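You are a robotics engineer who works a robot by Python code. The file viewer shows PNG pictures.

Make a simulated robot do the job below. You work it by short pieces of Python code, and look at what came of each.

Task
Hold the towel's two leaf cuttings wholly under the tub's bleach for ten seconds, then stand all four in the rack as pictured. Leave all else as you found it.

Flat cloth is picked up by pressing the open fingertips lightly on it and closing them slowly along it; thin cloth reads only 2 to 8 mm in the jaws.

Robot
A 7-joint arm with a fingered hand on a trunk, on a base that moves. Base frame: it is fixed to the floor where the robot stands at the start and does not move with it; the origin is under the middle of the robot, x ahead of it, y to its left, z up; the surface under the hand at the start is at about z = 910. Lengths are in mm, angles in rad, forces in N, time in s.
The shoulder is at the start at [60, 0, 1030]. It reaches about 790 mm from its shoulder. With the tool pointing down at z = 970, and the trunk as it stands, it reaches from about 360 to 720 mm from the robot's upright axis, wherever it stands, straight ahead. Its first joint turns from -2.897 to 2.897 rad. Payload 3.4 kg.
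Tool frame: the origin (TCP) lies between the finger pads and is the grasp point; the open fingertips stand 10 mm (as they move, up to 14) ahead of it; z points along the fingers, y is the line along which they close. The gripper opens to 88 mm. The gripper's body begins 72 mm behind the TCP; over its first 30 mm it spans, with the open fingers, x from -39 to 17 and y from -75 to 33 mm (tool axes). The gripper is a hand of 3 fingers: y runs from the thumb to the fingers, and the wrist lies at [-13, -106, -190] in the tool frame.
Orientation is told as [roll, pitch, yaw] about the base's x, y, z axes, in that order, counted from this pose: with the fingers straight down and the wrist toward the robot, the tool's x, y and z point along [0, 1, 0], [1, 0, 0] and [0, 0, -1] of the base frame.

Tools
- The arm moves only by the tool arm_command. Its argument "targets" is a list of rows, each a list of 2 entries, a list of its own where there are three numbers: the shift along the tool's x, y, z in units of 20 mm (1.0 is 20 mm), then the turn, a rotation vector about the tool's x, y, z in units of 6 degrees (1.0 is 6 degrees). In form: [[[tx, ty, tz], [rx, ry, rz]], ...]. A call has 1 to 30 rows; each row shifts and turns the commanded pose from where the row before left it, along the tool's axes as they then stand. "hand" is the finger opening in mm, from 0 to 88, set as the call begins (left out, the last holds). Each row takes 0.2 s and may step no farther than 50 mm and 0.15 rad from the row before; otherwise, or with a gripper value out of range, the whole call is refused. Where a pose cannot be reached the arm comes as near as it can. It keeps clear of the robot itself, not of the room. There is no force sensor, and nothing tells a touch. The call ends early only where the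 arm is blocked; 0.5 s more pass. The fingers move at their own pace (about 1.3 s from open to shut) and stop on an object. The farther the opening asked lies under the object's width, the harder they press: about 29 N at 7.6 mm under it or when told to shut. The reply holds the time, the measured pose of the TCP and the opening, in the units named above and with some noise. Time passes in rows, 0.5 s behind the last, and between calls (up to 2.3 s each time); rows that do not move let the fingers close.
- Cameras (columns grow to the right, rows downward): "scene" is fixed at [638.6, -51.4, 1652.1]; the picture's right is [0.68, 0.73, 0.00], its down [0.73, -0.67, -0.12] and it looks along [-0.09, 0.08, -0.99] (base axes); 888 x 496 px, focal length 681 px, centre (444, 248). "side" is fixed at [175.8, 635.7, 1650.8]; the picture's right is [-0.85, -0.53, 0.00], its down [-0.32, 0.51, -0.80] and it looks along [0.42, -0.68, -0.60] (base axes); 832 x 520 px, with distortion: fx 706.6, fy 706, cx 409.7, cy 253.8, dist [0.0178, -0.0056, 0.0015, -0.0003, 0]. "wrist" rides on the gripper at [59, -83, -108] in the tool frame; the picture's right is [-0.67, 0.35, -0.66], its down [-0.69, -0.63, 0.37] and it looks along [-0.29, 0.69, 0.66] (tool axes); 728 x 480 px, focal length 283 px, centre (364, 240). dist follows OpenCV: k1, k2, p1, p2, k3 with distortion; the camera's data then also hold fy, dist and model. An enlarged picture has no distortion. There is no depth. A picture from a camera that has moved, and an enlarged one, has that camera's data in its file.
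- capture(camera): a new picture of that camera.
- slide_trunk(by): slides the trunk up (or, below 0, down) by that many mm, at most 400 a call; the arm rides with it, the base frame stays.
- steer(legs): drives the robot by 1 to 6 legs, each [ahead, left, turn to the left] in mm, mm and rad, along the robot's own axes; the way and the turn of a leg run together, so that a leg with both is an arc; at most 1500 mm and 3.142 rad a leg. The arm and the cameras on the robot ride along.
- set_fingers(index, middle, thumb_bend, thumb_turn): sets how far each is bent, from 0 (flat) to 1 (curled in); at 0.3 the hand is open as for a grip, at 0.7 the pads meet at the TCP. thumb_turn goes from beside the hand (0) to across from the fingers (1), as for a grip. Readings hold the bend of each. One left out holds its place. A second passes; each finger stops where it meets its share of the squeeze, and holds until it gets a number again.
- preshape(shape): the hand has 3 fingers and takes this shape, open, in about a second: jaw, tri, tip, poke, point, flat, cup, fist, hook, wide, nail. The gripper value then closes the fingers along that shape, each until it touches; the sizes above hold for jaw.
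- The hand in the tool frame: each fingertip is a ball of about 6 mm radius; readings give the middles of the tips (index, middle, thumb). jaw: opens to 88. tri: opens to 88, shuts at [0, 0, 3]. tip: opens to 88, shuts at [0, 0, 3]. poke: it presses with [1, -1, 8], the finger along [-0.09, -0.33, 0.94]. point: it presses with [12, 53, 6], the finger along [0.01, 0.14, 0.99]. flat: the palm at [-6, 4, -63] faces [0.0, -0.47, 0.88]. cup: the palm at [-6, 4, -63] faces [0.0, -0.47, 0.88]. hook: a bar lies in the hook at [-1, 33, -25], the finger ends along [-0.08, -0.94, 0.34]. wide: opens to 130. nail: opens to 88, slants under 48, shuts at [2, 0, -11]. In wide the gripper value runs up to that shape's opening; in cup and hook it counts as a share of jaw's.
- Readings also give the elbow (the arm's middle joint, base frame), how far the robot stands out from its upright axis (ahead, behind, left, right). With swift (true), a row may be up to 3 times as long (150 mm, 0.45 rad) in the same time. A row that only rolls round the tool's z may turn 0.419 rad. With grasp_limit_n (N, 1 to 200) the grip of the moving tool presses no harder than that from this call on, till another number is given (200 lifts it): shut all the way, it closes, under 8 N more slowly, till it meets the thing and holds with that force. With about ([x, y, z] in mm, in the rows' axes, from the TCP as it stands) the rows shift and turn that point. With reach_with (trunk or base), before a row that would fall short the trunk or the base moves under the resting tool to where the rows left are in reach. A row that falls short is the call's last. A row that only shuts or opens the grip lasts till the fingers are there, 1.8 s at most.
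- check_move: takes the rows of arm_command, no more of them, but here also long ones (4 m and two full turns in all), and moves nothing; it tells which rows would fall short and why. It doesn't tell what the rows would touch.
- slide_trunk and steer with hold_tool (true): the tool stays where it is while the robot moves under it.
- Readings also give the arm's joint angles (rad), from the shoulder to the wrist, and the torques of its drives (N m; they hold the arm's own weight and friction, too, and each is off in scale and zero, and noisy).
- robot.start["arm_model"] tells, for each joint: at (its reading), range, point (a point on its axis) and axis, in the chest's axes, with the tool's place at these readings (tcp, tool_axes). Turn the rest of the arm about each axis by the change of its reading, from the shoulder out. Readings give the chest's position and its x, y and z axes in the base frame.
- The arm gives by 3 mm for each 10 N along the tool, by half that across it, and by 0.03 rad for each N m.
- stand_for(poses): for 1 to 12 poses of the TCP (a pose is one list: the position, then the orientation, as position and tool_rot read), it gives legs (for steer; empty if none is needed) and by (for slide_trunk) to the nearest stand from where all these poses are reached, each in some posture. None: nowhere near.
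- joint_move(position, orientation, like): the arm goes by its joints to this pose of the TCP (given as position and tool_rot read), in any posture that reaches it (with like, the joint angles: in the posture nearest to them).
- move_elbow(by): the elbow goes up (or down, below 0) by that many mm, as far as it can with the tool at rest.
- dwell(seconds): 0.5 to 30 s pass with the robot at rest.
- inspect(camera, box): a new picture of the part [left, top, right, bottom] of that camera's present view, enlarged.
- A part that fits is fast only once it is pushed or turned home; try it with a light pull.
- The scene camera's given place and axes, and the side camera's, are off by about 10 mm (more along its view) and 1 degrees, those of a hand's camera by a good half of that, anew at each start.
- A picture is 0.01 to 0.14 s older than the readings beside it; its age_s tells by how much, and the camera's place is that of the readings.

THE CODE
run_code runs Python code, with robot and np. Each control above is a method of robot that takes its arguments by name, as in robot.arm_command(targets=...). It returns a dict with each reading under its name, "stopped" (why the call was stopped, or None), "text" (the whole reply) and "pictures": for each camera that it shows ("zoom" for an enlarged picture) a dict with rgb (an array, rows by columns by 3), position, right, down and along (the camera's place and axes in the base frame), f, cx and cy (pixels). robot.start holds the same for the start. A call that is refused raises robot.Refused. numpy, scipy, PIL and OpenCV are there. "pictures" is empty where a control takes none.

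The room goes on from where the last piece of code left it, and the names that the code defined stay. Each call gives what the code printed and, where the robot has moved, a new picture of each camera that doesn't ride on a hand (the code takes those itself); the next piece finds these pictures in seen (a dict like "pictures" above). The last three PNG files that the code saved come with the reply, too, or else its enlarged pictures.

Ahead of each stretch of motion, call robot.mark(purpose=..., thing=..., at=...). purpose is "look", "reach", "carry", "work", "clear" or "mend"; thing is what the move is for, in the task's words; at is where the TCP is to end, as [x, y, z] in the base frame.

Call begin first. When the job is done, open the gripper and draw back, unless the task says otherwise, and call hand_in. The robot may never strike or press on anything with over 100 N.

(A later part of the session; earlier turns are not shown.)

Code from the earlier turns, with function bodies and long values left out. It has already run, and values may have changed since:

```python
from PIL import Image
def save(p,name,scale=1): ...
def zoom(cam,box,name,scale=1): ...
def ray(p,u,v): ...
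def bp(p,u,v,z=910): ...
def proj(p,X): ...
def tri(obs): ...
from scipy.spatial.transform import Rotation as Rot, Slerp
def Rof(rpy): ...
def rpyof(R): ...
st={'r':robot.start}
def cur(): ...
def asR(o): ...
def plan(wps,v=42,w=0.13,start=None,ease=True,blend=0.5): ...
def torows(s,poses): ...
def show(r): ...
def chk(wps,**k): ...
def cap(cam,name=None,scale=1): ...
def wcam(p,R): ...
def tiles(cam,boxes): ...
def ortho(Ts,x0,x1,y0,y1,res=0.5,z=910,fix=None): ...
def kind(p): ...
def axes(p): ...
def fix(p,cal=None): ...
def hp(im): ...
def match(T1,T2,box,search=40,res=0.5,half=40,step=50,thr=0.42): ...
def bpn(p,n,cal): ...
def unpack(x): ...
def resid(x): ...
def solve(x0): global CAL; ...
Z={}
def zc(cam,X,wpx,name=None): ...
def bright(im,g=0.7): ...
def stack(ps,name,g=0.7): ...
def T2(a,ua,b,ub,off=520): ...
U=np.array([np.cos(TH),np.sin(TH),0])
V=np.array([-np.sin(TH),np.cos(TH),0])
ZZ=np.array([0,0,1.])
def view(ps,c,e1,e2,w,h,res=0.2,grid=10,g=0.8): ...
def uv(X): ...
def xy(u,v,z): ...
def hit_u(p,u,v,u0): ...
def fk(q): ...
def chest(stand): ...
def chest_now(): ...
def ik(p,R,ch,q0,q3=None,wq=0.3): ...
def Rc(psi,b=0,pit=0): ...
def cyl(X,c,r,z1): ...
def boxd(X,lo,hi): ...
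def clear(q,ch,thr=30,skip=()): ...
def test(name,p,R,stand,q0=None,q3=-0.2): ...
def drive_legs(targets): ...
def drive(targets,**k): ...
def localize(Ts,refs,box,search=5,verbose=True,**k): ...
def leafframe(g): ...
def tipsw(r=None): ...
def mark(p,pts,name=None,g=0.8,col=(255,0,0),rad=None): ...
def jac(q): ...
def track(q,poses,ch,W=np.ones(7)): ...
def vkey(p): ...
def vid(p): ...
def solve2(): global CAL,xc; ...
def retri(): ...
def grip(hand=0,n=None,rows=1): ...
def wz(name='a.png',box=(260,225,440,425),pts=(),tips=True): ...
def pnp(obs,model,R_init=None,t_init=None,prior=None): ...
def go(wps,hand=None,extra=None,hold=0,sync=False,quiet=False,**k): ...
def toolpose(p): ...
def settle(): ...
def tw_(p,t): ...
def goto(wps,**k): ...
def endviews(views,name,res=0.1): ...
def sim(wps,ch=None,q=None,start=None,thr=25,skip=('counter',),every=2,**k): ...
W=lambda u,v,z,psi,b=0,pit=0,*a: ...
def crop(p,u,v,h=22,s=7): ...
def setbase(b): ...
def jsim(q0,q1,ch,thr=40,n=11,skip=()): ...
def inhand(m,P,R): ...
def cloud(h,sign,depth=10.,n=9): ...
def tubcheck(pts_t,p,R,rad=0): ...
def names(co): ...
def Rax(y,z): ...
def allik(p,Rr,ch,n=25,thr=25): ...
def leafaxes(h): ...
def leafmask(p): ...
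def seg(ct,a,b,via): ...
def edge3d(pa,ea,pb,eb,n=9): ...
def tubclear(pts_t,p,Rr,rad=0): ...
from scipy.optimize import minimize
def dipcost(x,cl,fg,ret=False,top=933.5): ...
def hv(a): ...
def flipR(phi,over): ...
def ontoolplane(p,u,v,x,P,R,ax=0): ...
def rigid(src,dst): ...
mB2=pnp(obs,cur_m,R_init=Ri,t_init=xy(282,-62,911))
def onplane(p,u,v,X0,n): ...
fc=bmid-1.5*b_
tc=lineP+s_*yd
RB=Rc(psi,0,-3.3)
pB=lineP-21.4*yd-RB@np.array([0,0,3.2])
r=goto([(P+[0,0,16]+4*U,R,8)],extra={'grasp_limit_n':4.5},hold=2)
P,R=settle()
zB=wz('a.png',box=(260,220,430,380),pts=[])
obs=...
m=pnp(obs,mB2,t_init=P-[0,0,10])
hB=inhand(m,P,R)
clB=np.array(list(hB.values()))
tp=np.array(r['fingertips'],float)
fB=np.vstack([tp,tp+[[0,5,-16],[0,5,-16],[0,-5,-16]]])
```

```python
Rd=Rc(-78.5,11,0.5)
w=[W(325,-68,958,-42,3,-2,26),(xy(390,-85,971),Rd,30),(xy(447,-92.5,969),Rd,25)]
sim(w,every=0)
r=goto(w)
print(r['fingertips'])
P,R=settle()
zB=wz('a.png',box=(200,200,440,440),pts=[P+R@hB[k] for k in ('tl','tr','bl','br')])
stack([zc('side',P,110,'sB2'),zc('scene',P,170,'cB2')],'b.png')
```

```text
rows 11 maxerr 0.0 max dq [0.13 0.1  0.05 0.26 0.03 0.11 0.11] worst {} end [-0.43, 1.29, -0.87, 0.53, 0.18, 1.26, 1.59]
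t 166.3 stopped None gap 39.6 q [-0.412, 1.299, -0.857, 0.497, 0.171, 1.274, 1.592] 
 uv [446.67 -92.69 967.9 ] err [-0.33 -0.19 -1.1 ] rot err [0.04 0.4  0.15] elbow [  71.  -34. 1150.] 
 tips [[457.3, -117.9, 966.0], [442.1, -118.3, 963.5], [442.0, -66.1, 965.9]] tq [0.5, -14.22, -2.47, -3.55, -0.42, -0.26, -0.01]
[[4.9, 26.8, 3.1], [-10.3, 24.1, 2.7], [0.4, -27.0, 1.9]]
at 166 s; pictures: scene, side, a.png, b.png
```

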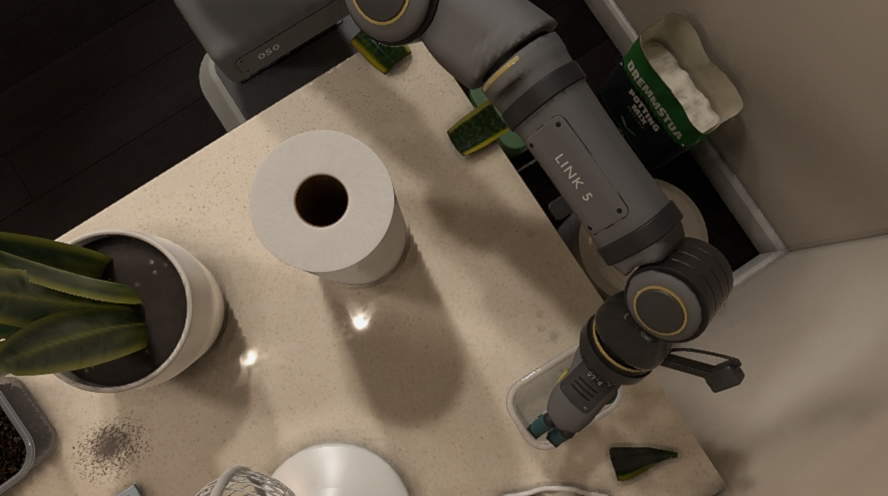

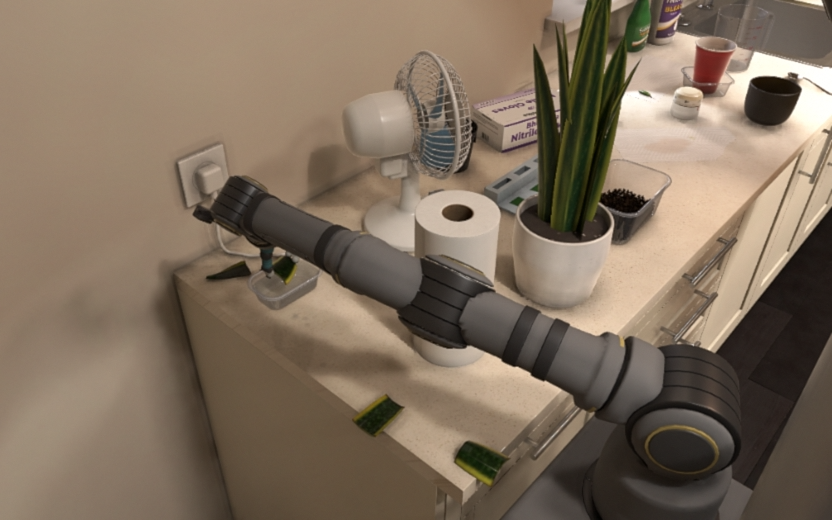

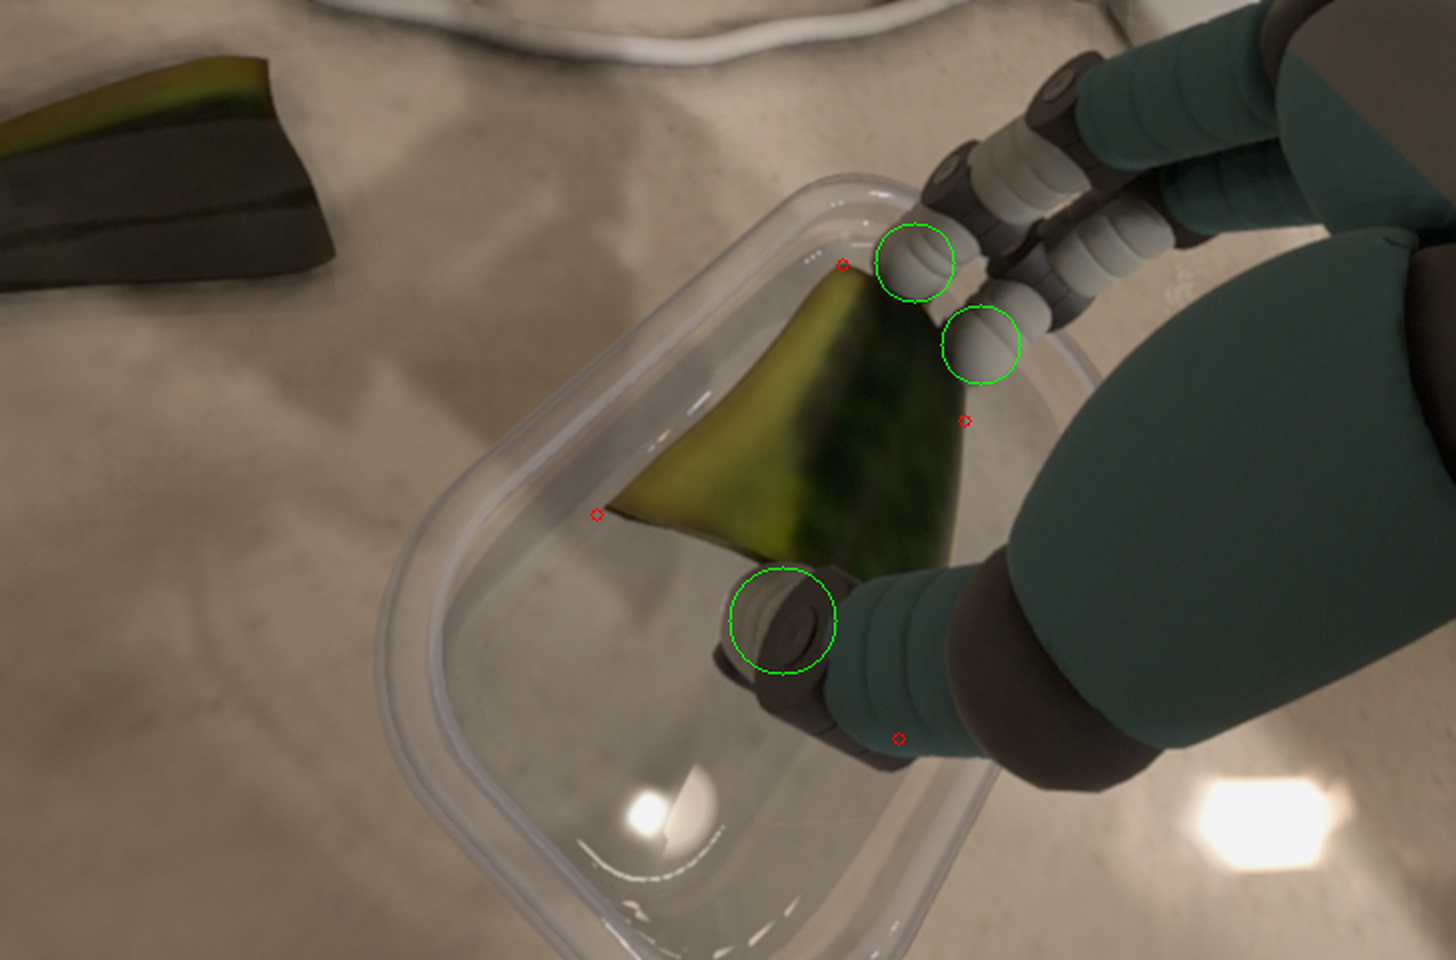

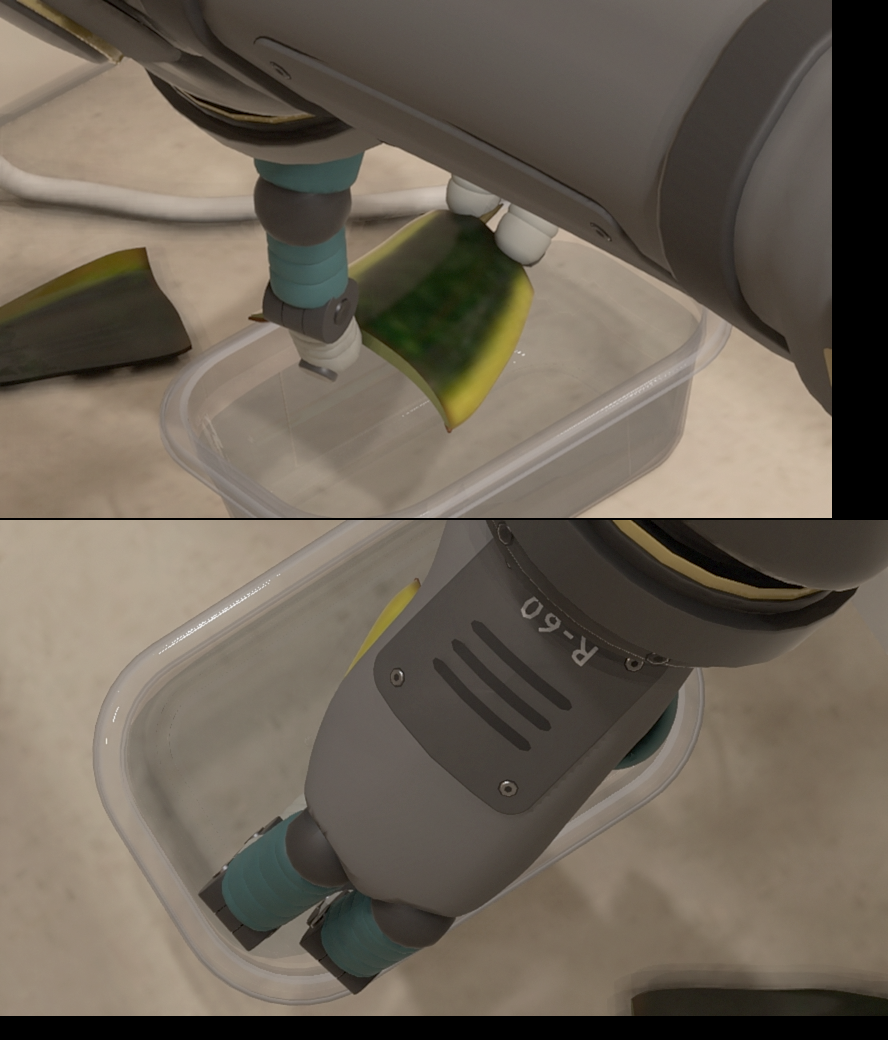

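```python
obs=[(Z['sB2'],'tl',249,317),(Z['sB2'],'tr',450,432),(Z['sB2'],'br',533,293),(Z['sB2'],'root',502,204),(Z['cB2'],'tr',417,58),(zB,'tl',304,254.5),(zB,'bl',421.5,132.5)]
m=pnp(obs,{k:P+R@x for k,x in hB.items()});hB1=inhand(m,P,R)
for k in ('tl','tr','bl','br','root'): print(k,uv(m[k]),hB1[k],hB[k])
print('keel wide end', hB1['k8'],hB['k8'])
z2=wz('a.png',box=(300,320,380,400),pts=[],tips=False)
Image.fromarray(bright(zc('side',P+R@np.array([0,-20,3.]),45)['rgb'],0.7)).save('b.png')
```

```text
pnp res mm [-0.16, -0.52, -0.08, 0.15, 0.19, 0.16, 0.6, -0.65, -0.32, -0.39, -0.51, 0.24, -0.56, 0.08] x [0.07, -0.11, -0.54, 1.34, -1.29, 0.35]
tl [464.28 -61.99 961.71] [ 21.9  -26.6   10.19] [ 22.01 -26.64  11.83]
tr [416.88 -74.64 948.78] [-28.62 -23.81  13.91] [-28.63 -23.89  13.2 ]
bl [ 464.47 -111.39  961.02] [12.16 21.83  9.45] [12.21 21.66  8.48]
br [ 435.45 -113.62  952.68] [-17.75  18.13  12.31] [-17.79  17.98  10.18]
root [ 452.33 -121.36  964.3 ] [-0.9  29.19  3.72] [-0.6  28.71  1.85]
keel wide end [ -5.58 -24.81   0.96] [ -5.04 -25.38   1.33]
at 166 s; pictures: a.png, b.png
```

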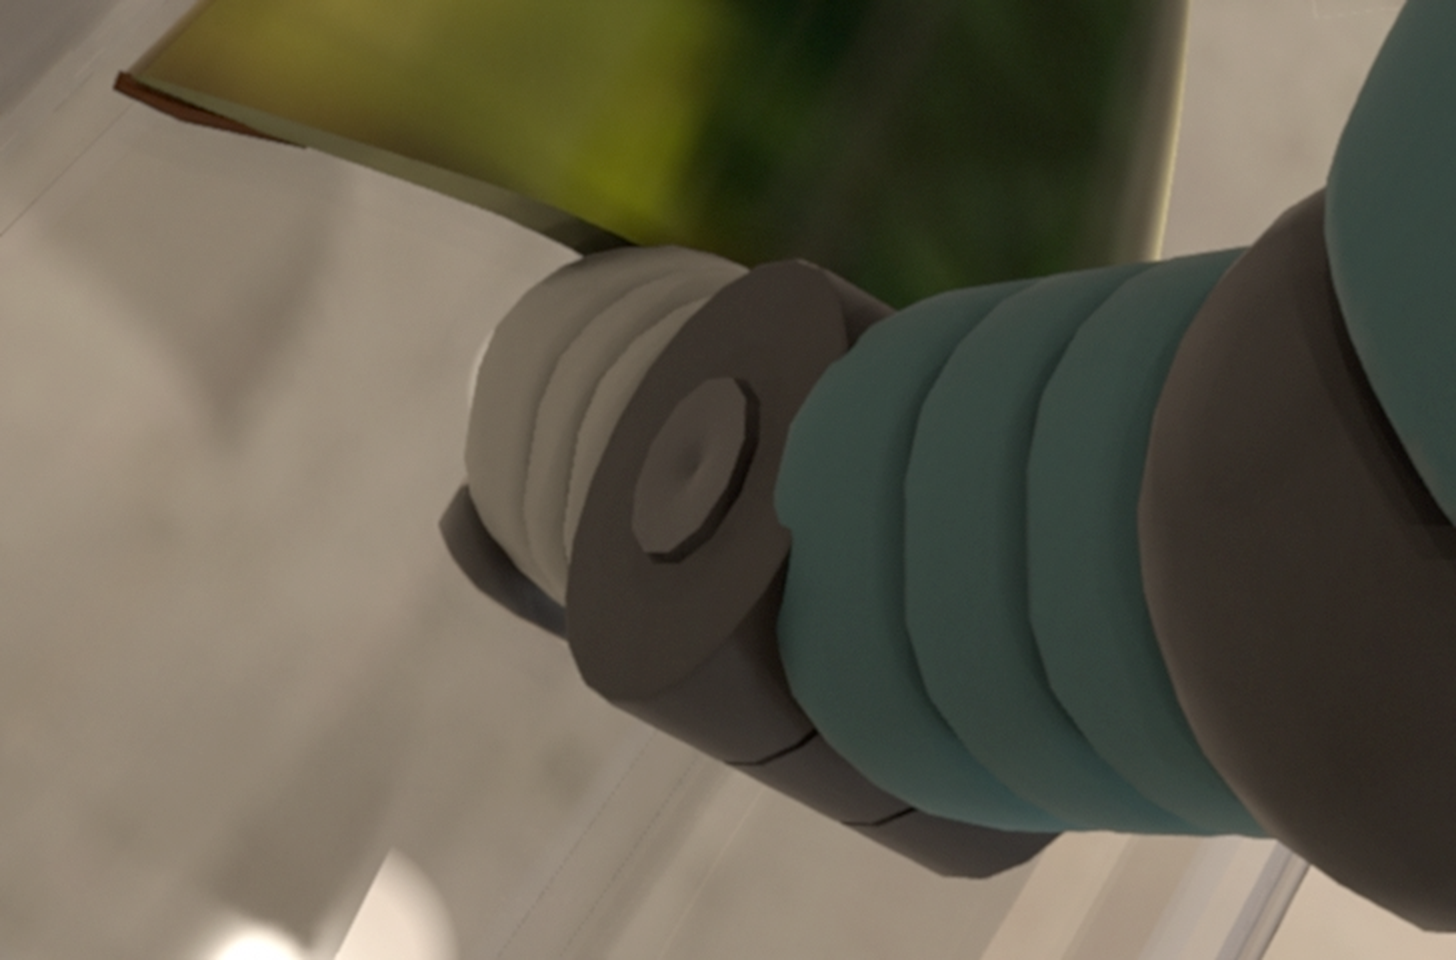

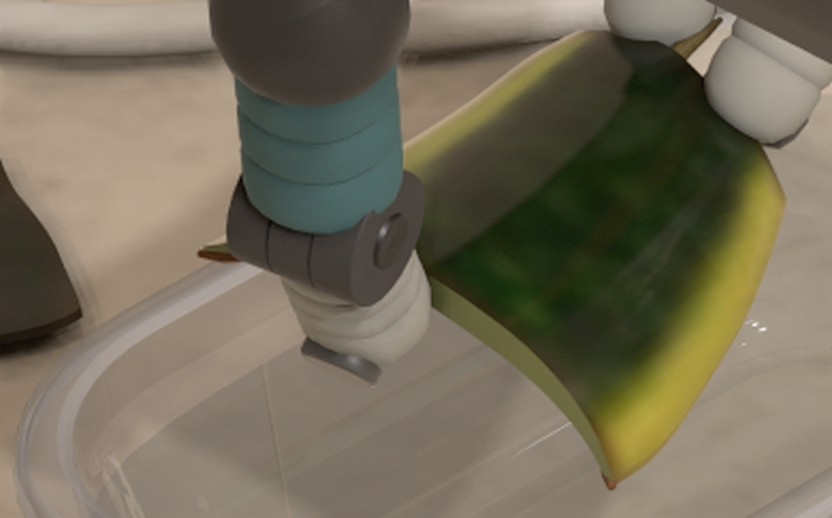

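```python
hB=hB1;clB=np.array(list(hB.values()))
x0=np.array([447,-92,934,-78,10,0.])
s=minimize(dipcost,x0,args=(clB,fB,False,933.3),method='Nelder-Mead',options=dict(initial_simplex=np.vstack([x0,x0+np.diag([2,1,1,3,3,3])]),maxfev=900))
print(s.x.round(1).tolist(),round(-s.fun,1),dipcost(s.x,clB,fB,True))
for x in ([447.5,-93,934.3,-77,10,2],[447.5,-93,934.3,-76,9.5,2]):
    print(dipcost(x,clB,fB,True));tubcheck(clB,xy(*x[:3]),Rc(*x[3:]))
Rd=Rc(-76.5,9.7,2)
robot.mark(purpose='work',thing='rooted leaf cutting',at=[float(x) for x in xy(447.5,-93,934.3)])
zprev=wz('b.png',box=(260,220,430,380),pts=[],tips=False)
r=goto([(xy(447.5,-93,947),Rd,12)],extra={'grasp_limit_n':3})
print(r['fingertips'])
P,R=settle();tubcheck(clB,xy(*uv(P)[:2],934.3),R)
zB=wz('a.png',box=(260,220,430,380),pts=[],tips=False)
```

```text
[447.5, -92.7, 934.8, -76.3, 10.0, 4.1] 3.1 [3.2, 5.4, 7.3, 914.5, 933.3, 923.7, 566.0]
[3.2, 5.2, 7.3, 914.6, 933.7, 924.2, 566.8]
z 914.6..933.7 near 3.2 far 3.2 right 21.5 left 18.4
[2.8, 4.8, 6.7, 914.8, 933.6, 924.2, 566.5]
z 914.8..933.6 near 2.8 far 3.0 right 21.6 left 18.1
t 167.5 stopped None gap 39.8 q [-0.429, 1.33, -0.86, 0.529, 0.155, 1.22, 1.593] 
 uv [448.32 -92.34 945.78] err [ 0.82  0.66 -1.22] rot err [-0.07 -0.39 -0.07] elbow [  68.  -32. 1138.] 
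 tips [[460.4, -116.3, 944.9], [444.4, -118.1, 942.2], [442.7, -64.6, 941.5]] tq [-0.17, -14.73, -2.79, -3.25, -0.45, -0.19, -0.03]
[[5.9, 26.0, 2.9], [-10.3, 24.1, 2.7], [0.2, -28.4, 3.3]]
z 914.5..933.7 near 3.9 far 2.3 right 22.2 left 17.6
at 168 s; pictures: scene, side, b.png, a.png
```

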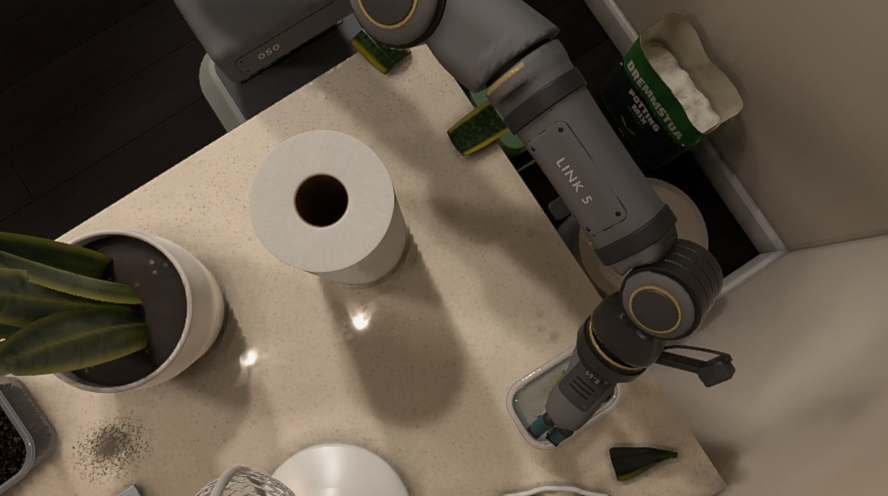

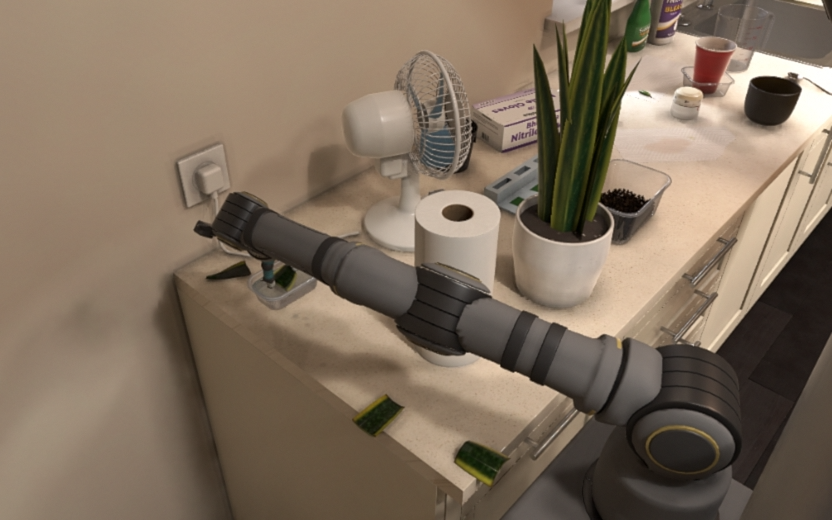

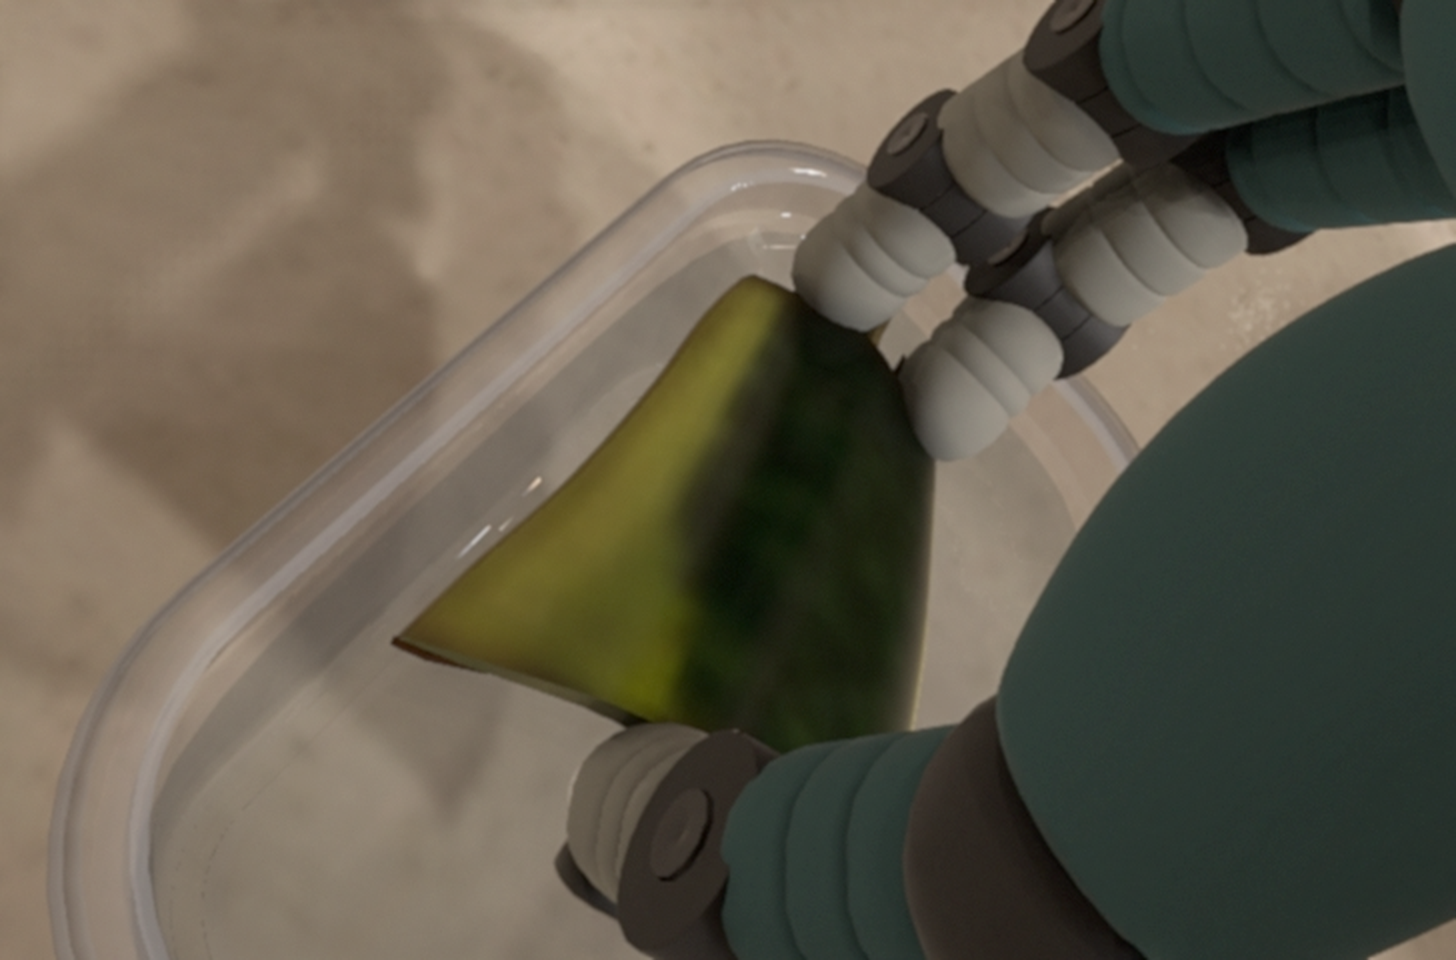

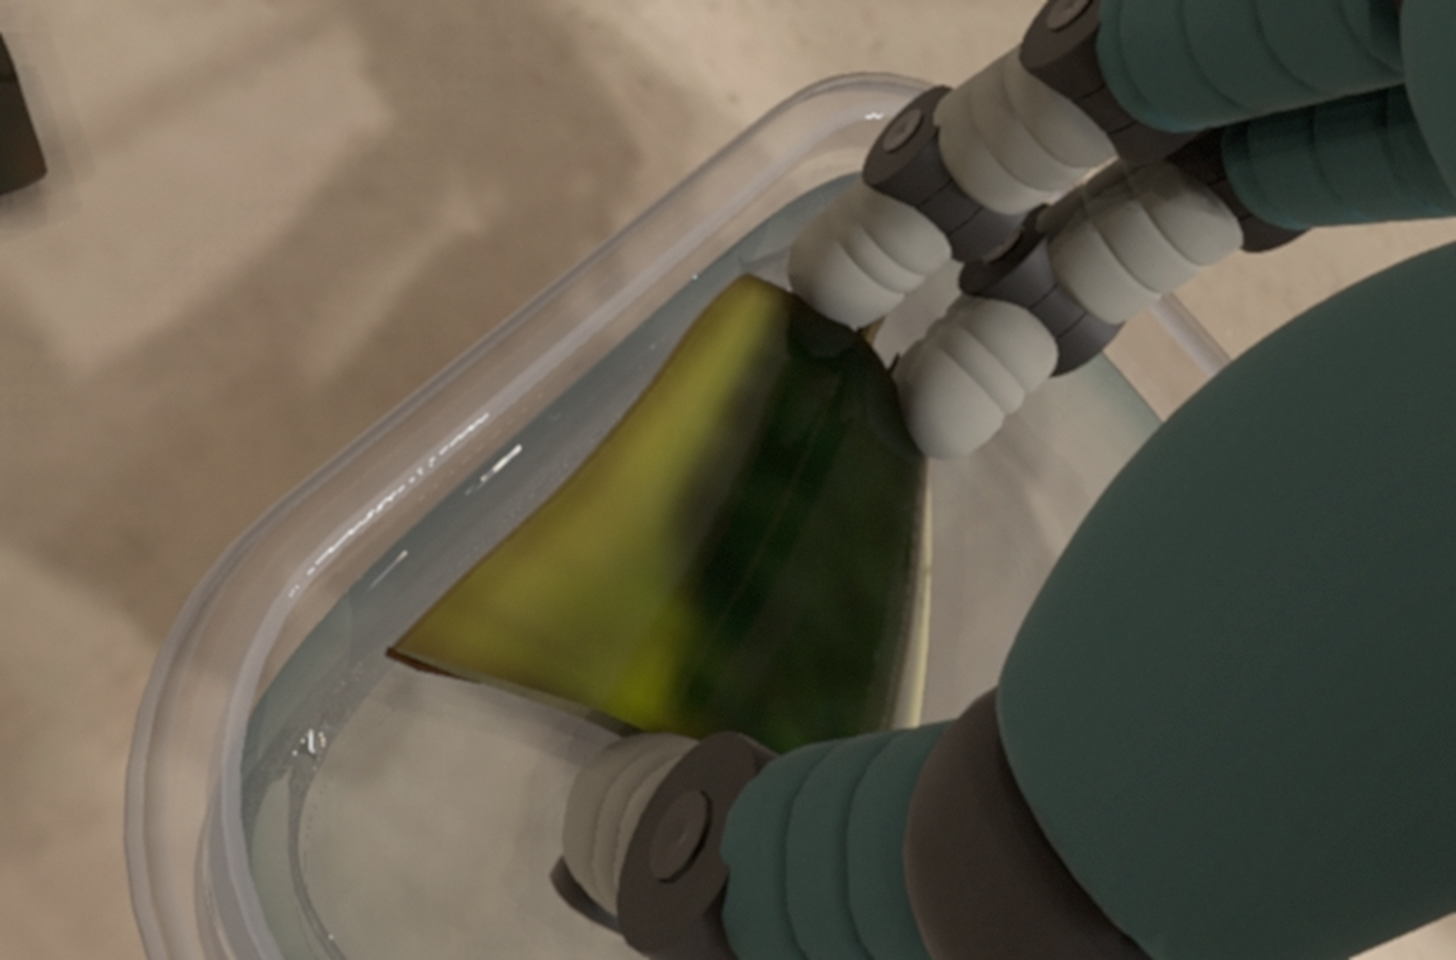

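```python
r=goto([(xy(447.6,-92.8,934.3),R,7)])
print(r['fingertips'])
P,R=settle();tubcheck(clB,P,R)
zB=wz('a.png',box=(260,220,430,380),pts=[],tips=False)
stack([zc('side',P,110,'sB2'),zc('scene',P,170,'cB2')],'b.png')
```

```text
t 168.6 stopped None gap 38.7 q [-0.442, 1.337, -0.859, 0.562, 0.154, 1.189, 1.604] 
 uv [447.46 -93.11 935.73] err [-0.14 -0.31  1.43] rot err [ 0.05  0.04 -0.  ] elbow [  66.  -27. 1136.] 
 tips [[459.7, -117.3, 934.6], [443.8, -117.5, 931.1], [442.5, -65.1, 933.3]] tq [-0.23, -14.02, -2.8, -2.99, -0.44, -0.25, 0.02]
[[6.0, 26.3, 3.2], [-9.9, 22.8, 3.8], [1.2, -28.5, 1.7]]
z 916.0..935.1 near 3.4 far 3.4 right 21.8 left 18.8
at 169 s; pictures: scene, side, a.png, b.png
```

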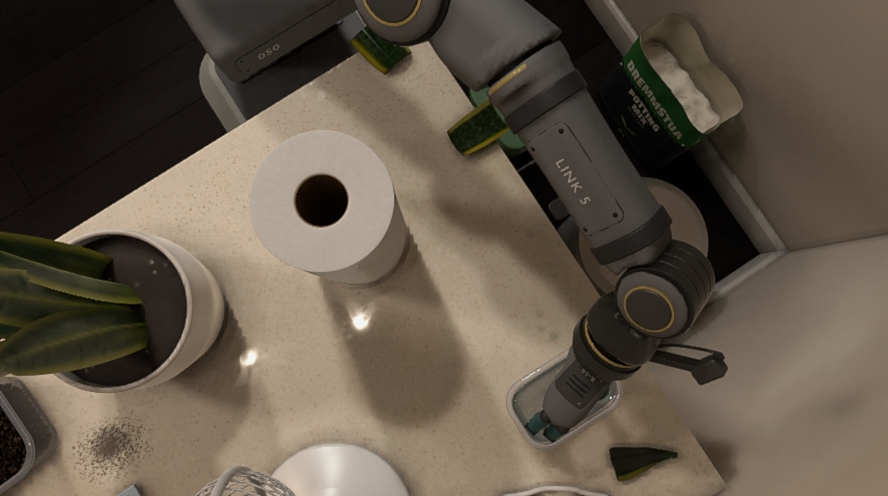

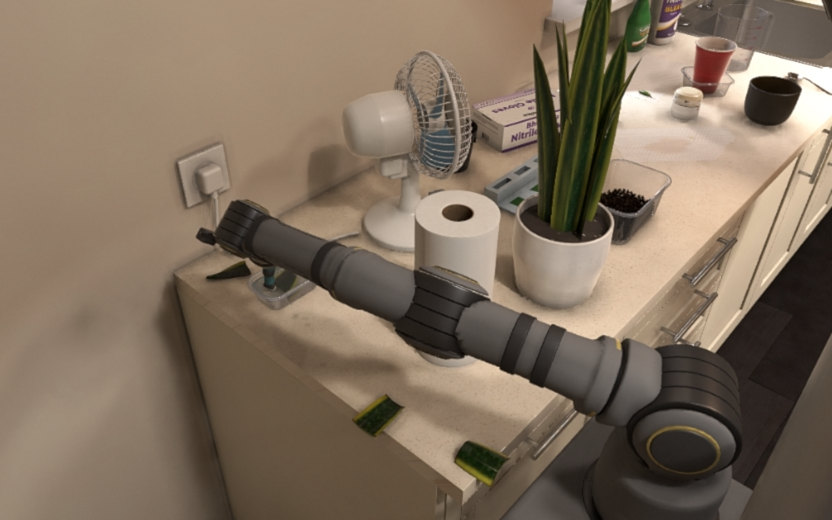

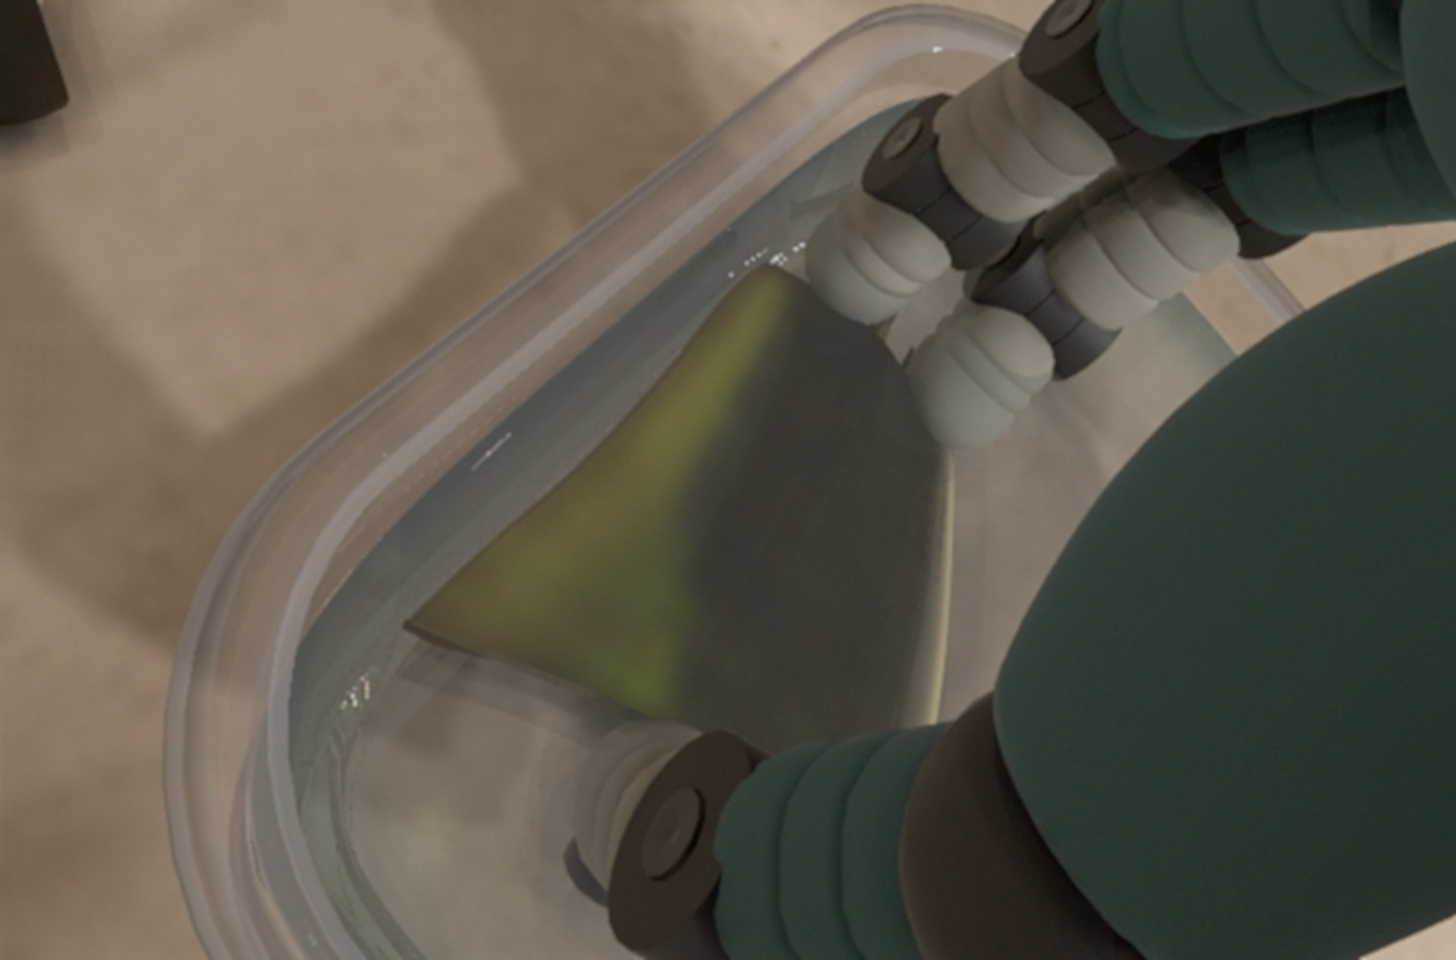

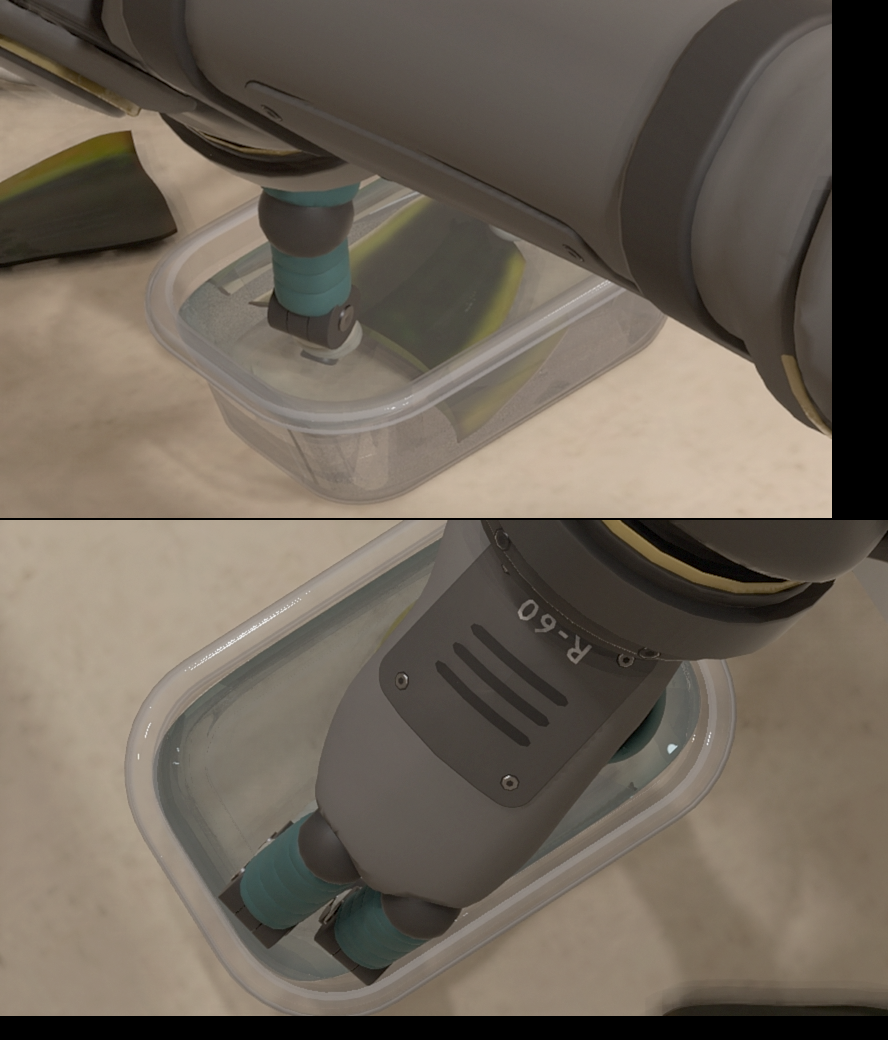

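```python
r=goto([(P+[0,0,-2.0],R,8)],extra={'grasp_limit_n':2.5})
print(r['fingertips'])
P,R=settle();tubcheck(clB,P,R)
r=robot.dwell(seconds=10.2);st['r']=r;print(r['t'],r['finger_gap'],r['fingertips'])
P,R=settle();print(uv(P))
zB=wz('a.png',box=(260,220,430,380),pts=[],tips=False)
stack([zc('side',P,110,'sB2'),zc('scene',P,170,'cB2')],'b.png')
```

```text
t 169.1 stopped None gap 38.7 q [-0.445, 1.337, -0.859, 0.569, 0.154, 1.183, 1.606] 
 uv [447.03 -93.63 934.24] err [-0.43 -0.53  0.51] rot err [-0.06  0.03  0.03] elbow [  66.  -27. 1135.] 
 tips [[459.3, -117.8, 933.1], [443.4, -118.1, 929.6], [442.0, -65.6, 931.7]] tq [-0.16, -13.74, -2.81, -2.96, -0.43, -0.25, 0.03]
[[6.0, 26.3, 3.2], [-9.9, 22.8, 3.8], [1.2, -28.5, 1.7]]
z 914.5..933.6 near 2.6 far 3.5 right 20.9 left 18.9
179.3 38.7 [[6.0, 26.3, 3.2], [-9.9, 22.8, 3.8], [1.2, -28.5, 1.7]]
[449.06 -91.78 932.71]
at 179 s; pictures: scene, side, a.png, b.png
```

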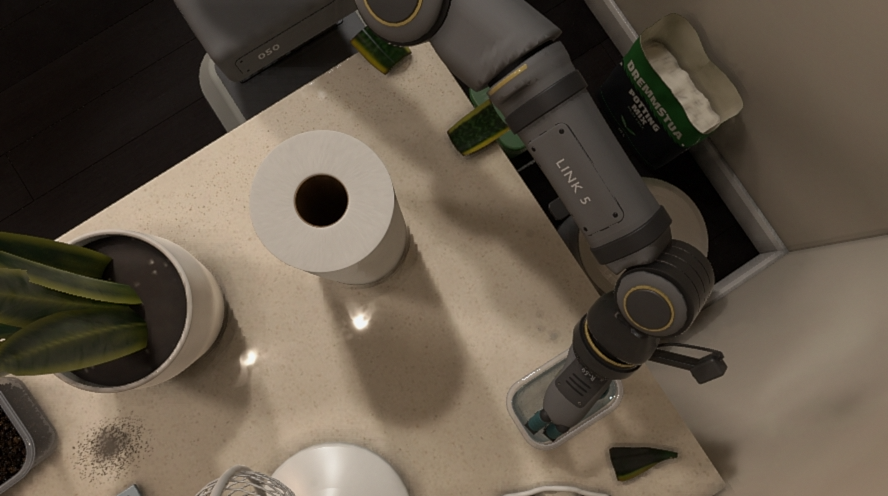

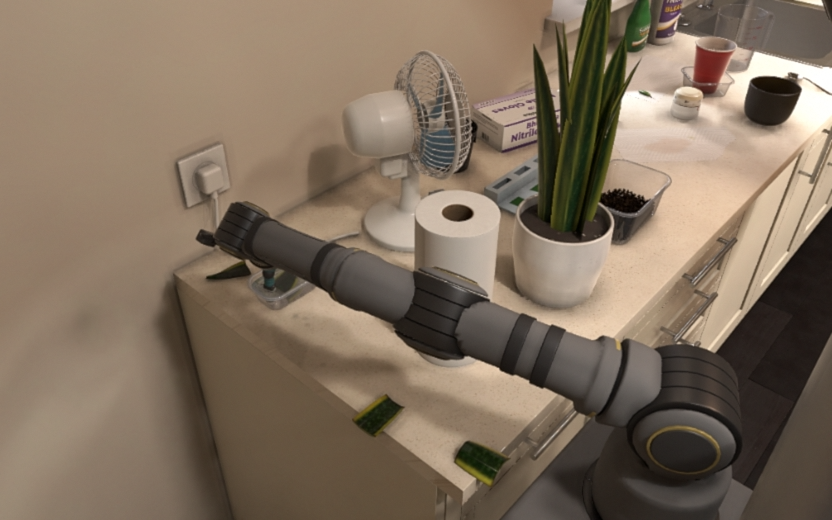

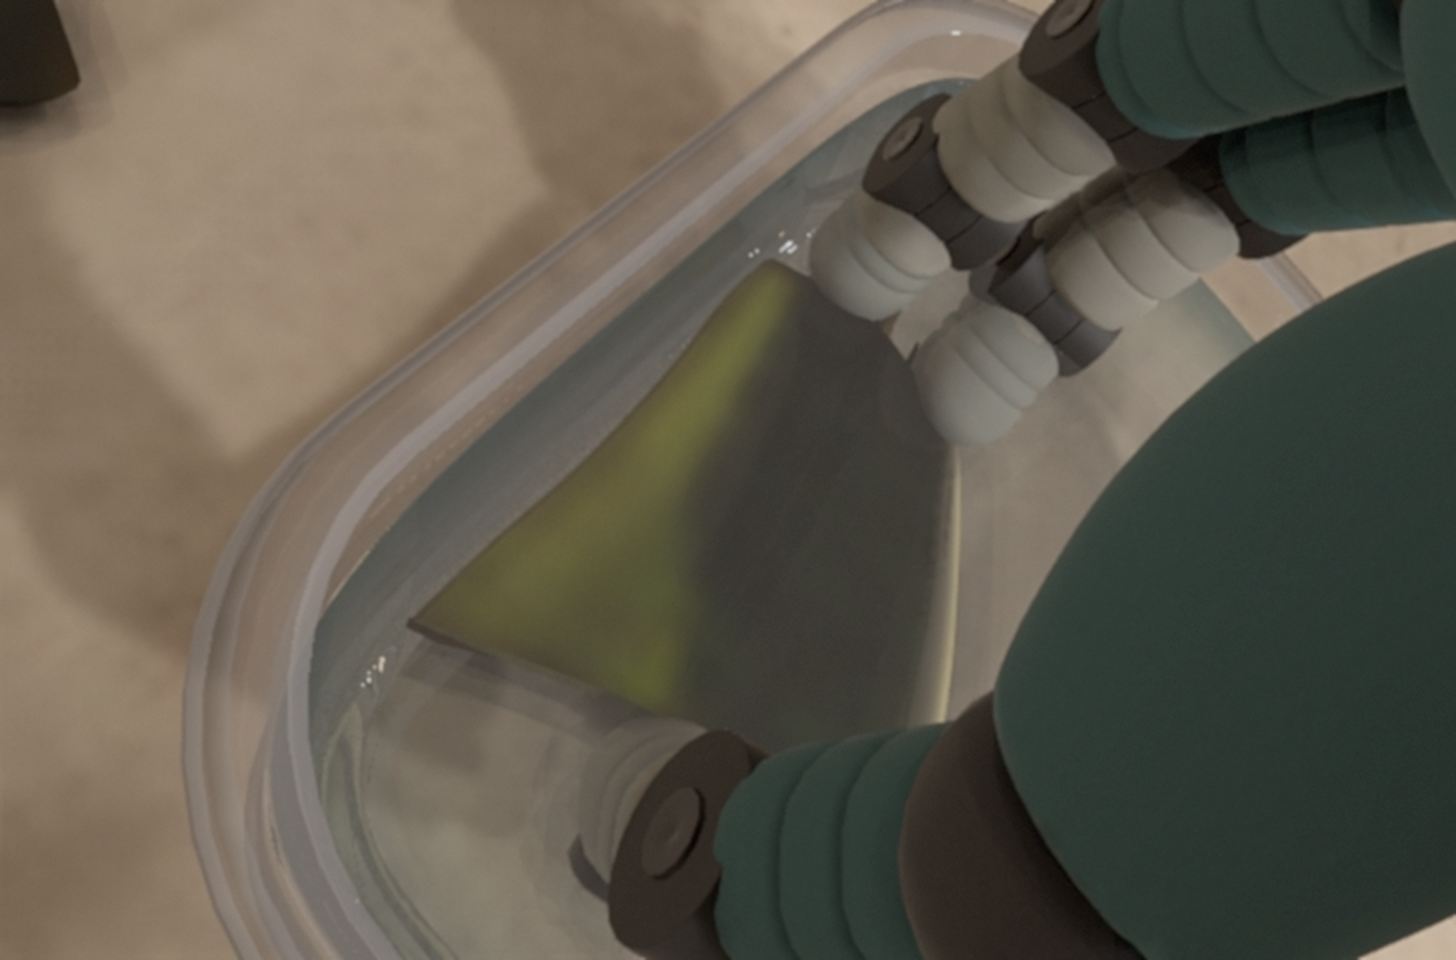

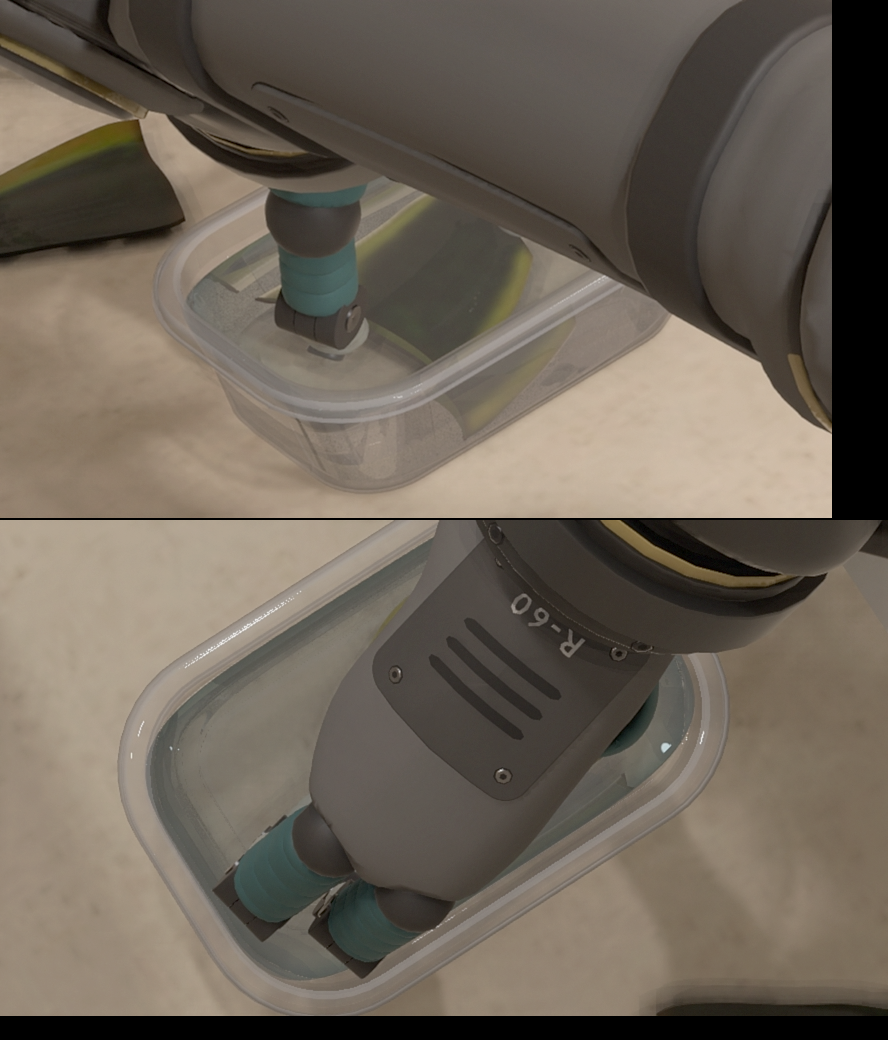

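```python
def levelR(h,ddir,belly_down):
    """tool orientation that lays leaf h (tool frame) level, its top-end line square to ddir (top->bottom direction)"""
    w=h['tr']-h['tl'];w/=np.linalg.norm(w)
    d=(h['bl']+h['br']-h['tl']-h['tr']);w2=(h['tr']-h['tl']+h['br']-h['bl']);n=np.cross(w2,d);n/=np.linalg.norm(n)
    if n[2]<0:n=-n
    w-=n*(w@n);w/=np.linalg.norm(w);d=np.cross(n,w)
    if d@(h['bl']-h['tl'])<0:d=-d
    return np.c_[np.cross(ddir,-ZZ),ddir,-ZZ]@np.c_[np.cross(d,n),d,n].T
Rset=levelR(hB,-V,False)
tm=(hB['tl']+hB['tr'])/2
pset=xy(228,3.8+14,0)-Rset@tm;pset[2]=910.3-(clB@Rset.T)[:,2].min()
print(uv(pset),np.degrees(Rot.from_matrix(Rc(-90,0).T@Rset).as_rotvec()),[uv(pset+Rset@hB[k]).round(1).tolist() for k in ('tl','tr','bl','br')],[uv(pset+Rset@x).round(1).tolist() for x in tp])
P,R=settle()
w1=[(xy(447.5,-92.5,952),R,10),(xy(446,-92.5,968),R,10)]
w2=[(xy(420,-88,972),R,20),(xy(330,-55,960),Rset,36),(pset+15*U+[0,0,22]-8*V,Rset,30),(pset+[0,0,8],Rset,16)]
sim(w1+w2,every=0)
robot.mark(purpose='carry',thing='rooted leaf cutting',at=[float(x) for x in pset])
r=goto(w1,hold=4)
print(r['fingertips'])
zB=wz('a.png',box=(260,220,430,380),pts=[],tips=False)
```

```text
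[230.91  -7.89 922.44] [ 1.55 -4.62  3.1 ] [[253.4, 17.8, 911.2], [202.6, 17.8, 911.5], [241.1, -30.0, 911.5], [211.3, -24.7, 911.2]] [[234.1, -34.8, 918.3], [219.1, -31.3, 920.0], [231.6, 20.8, 920.5]]
rows 14 maxerr 0.0 max dq [0.11 0.08 0.02 0.2  0.01 0.13 0.04] worst {'tub': (4, 'hand10', 0)} end [-1.08, 0.91, -0.91, 1.51, 0.13, 1.29, 1.84]
t 181.2 stopped None gap 38.7 q [-0.452, 1.271, -0.862, 0.581, 0.143, 1.225, 1.569] 
 uv [444.23 -94.09 966.65] err [-1.77 -1.59 -1.35] rot err [-0.02  0.03  0.13] elbow [  62.  -26. 1157.] 
 tips [[456.5, -118.3, 965.5], [440.6, -118.5, 962.0], [439.2, -66.1, 964.2]] tq [0.01, -14.58, -2.85, -3.17, -0.46, -0.19, 0.01]
[[6.0, 26.3, 3.2], [-9.9, 22.8, 3.8], [1.2, -28.5, 1.7]]
at 181 s; pictures: scene, side, a.png
```

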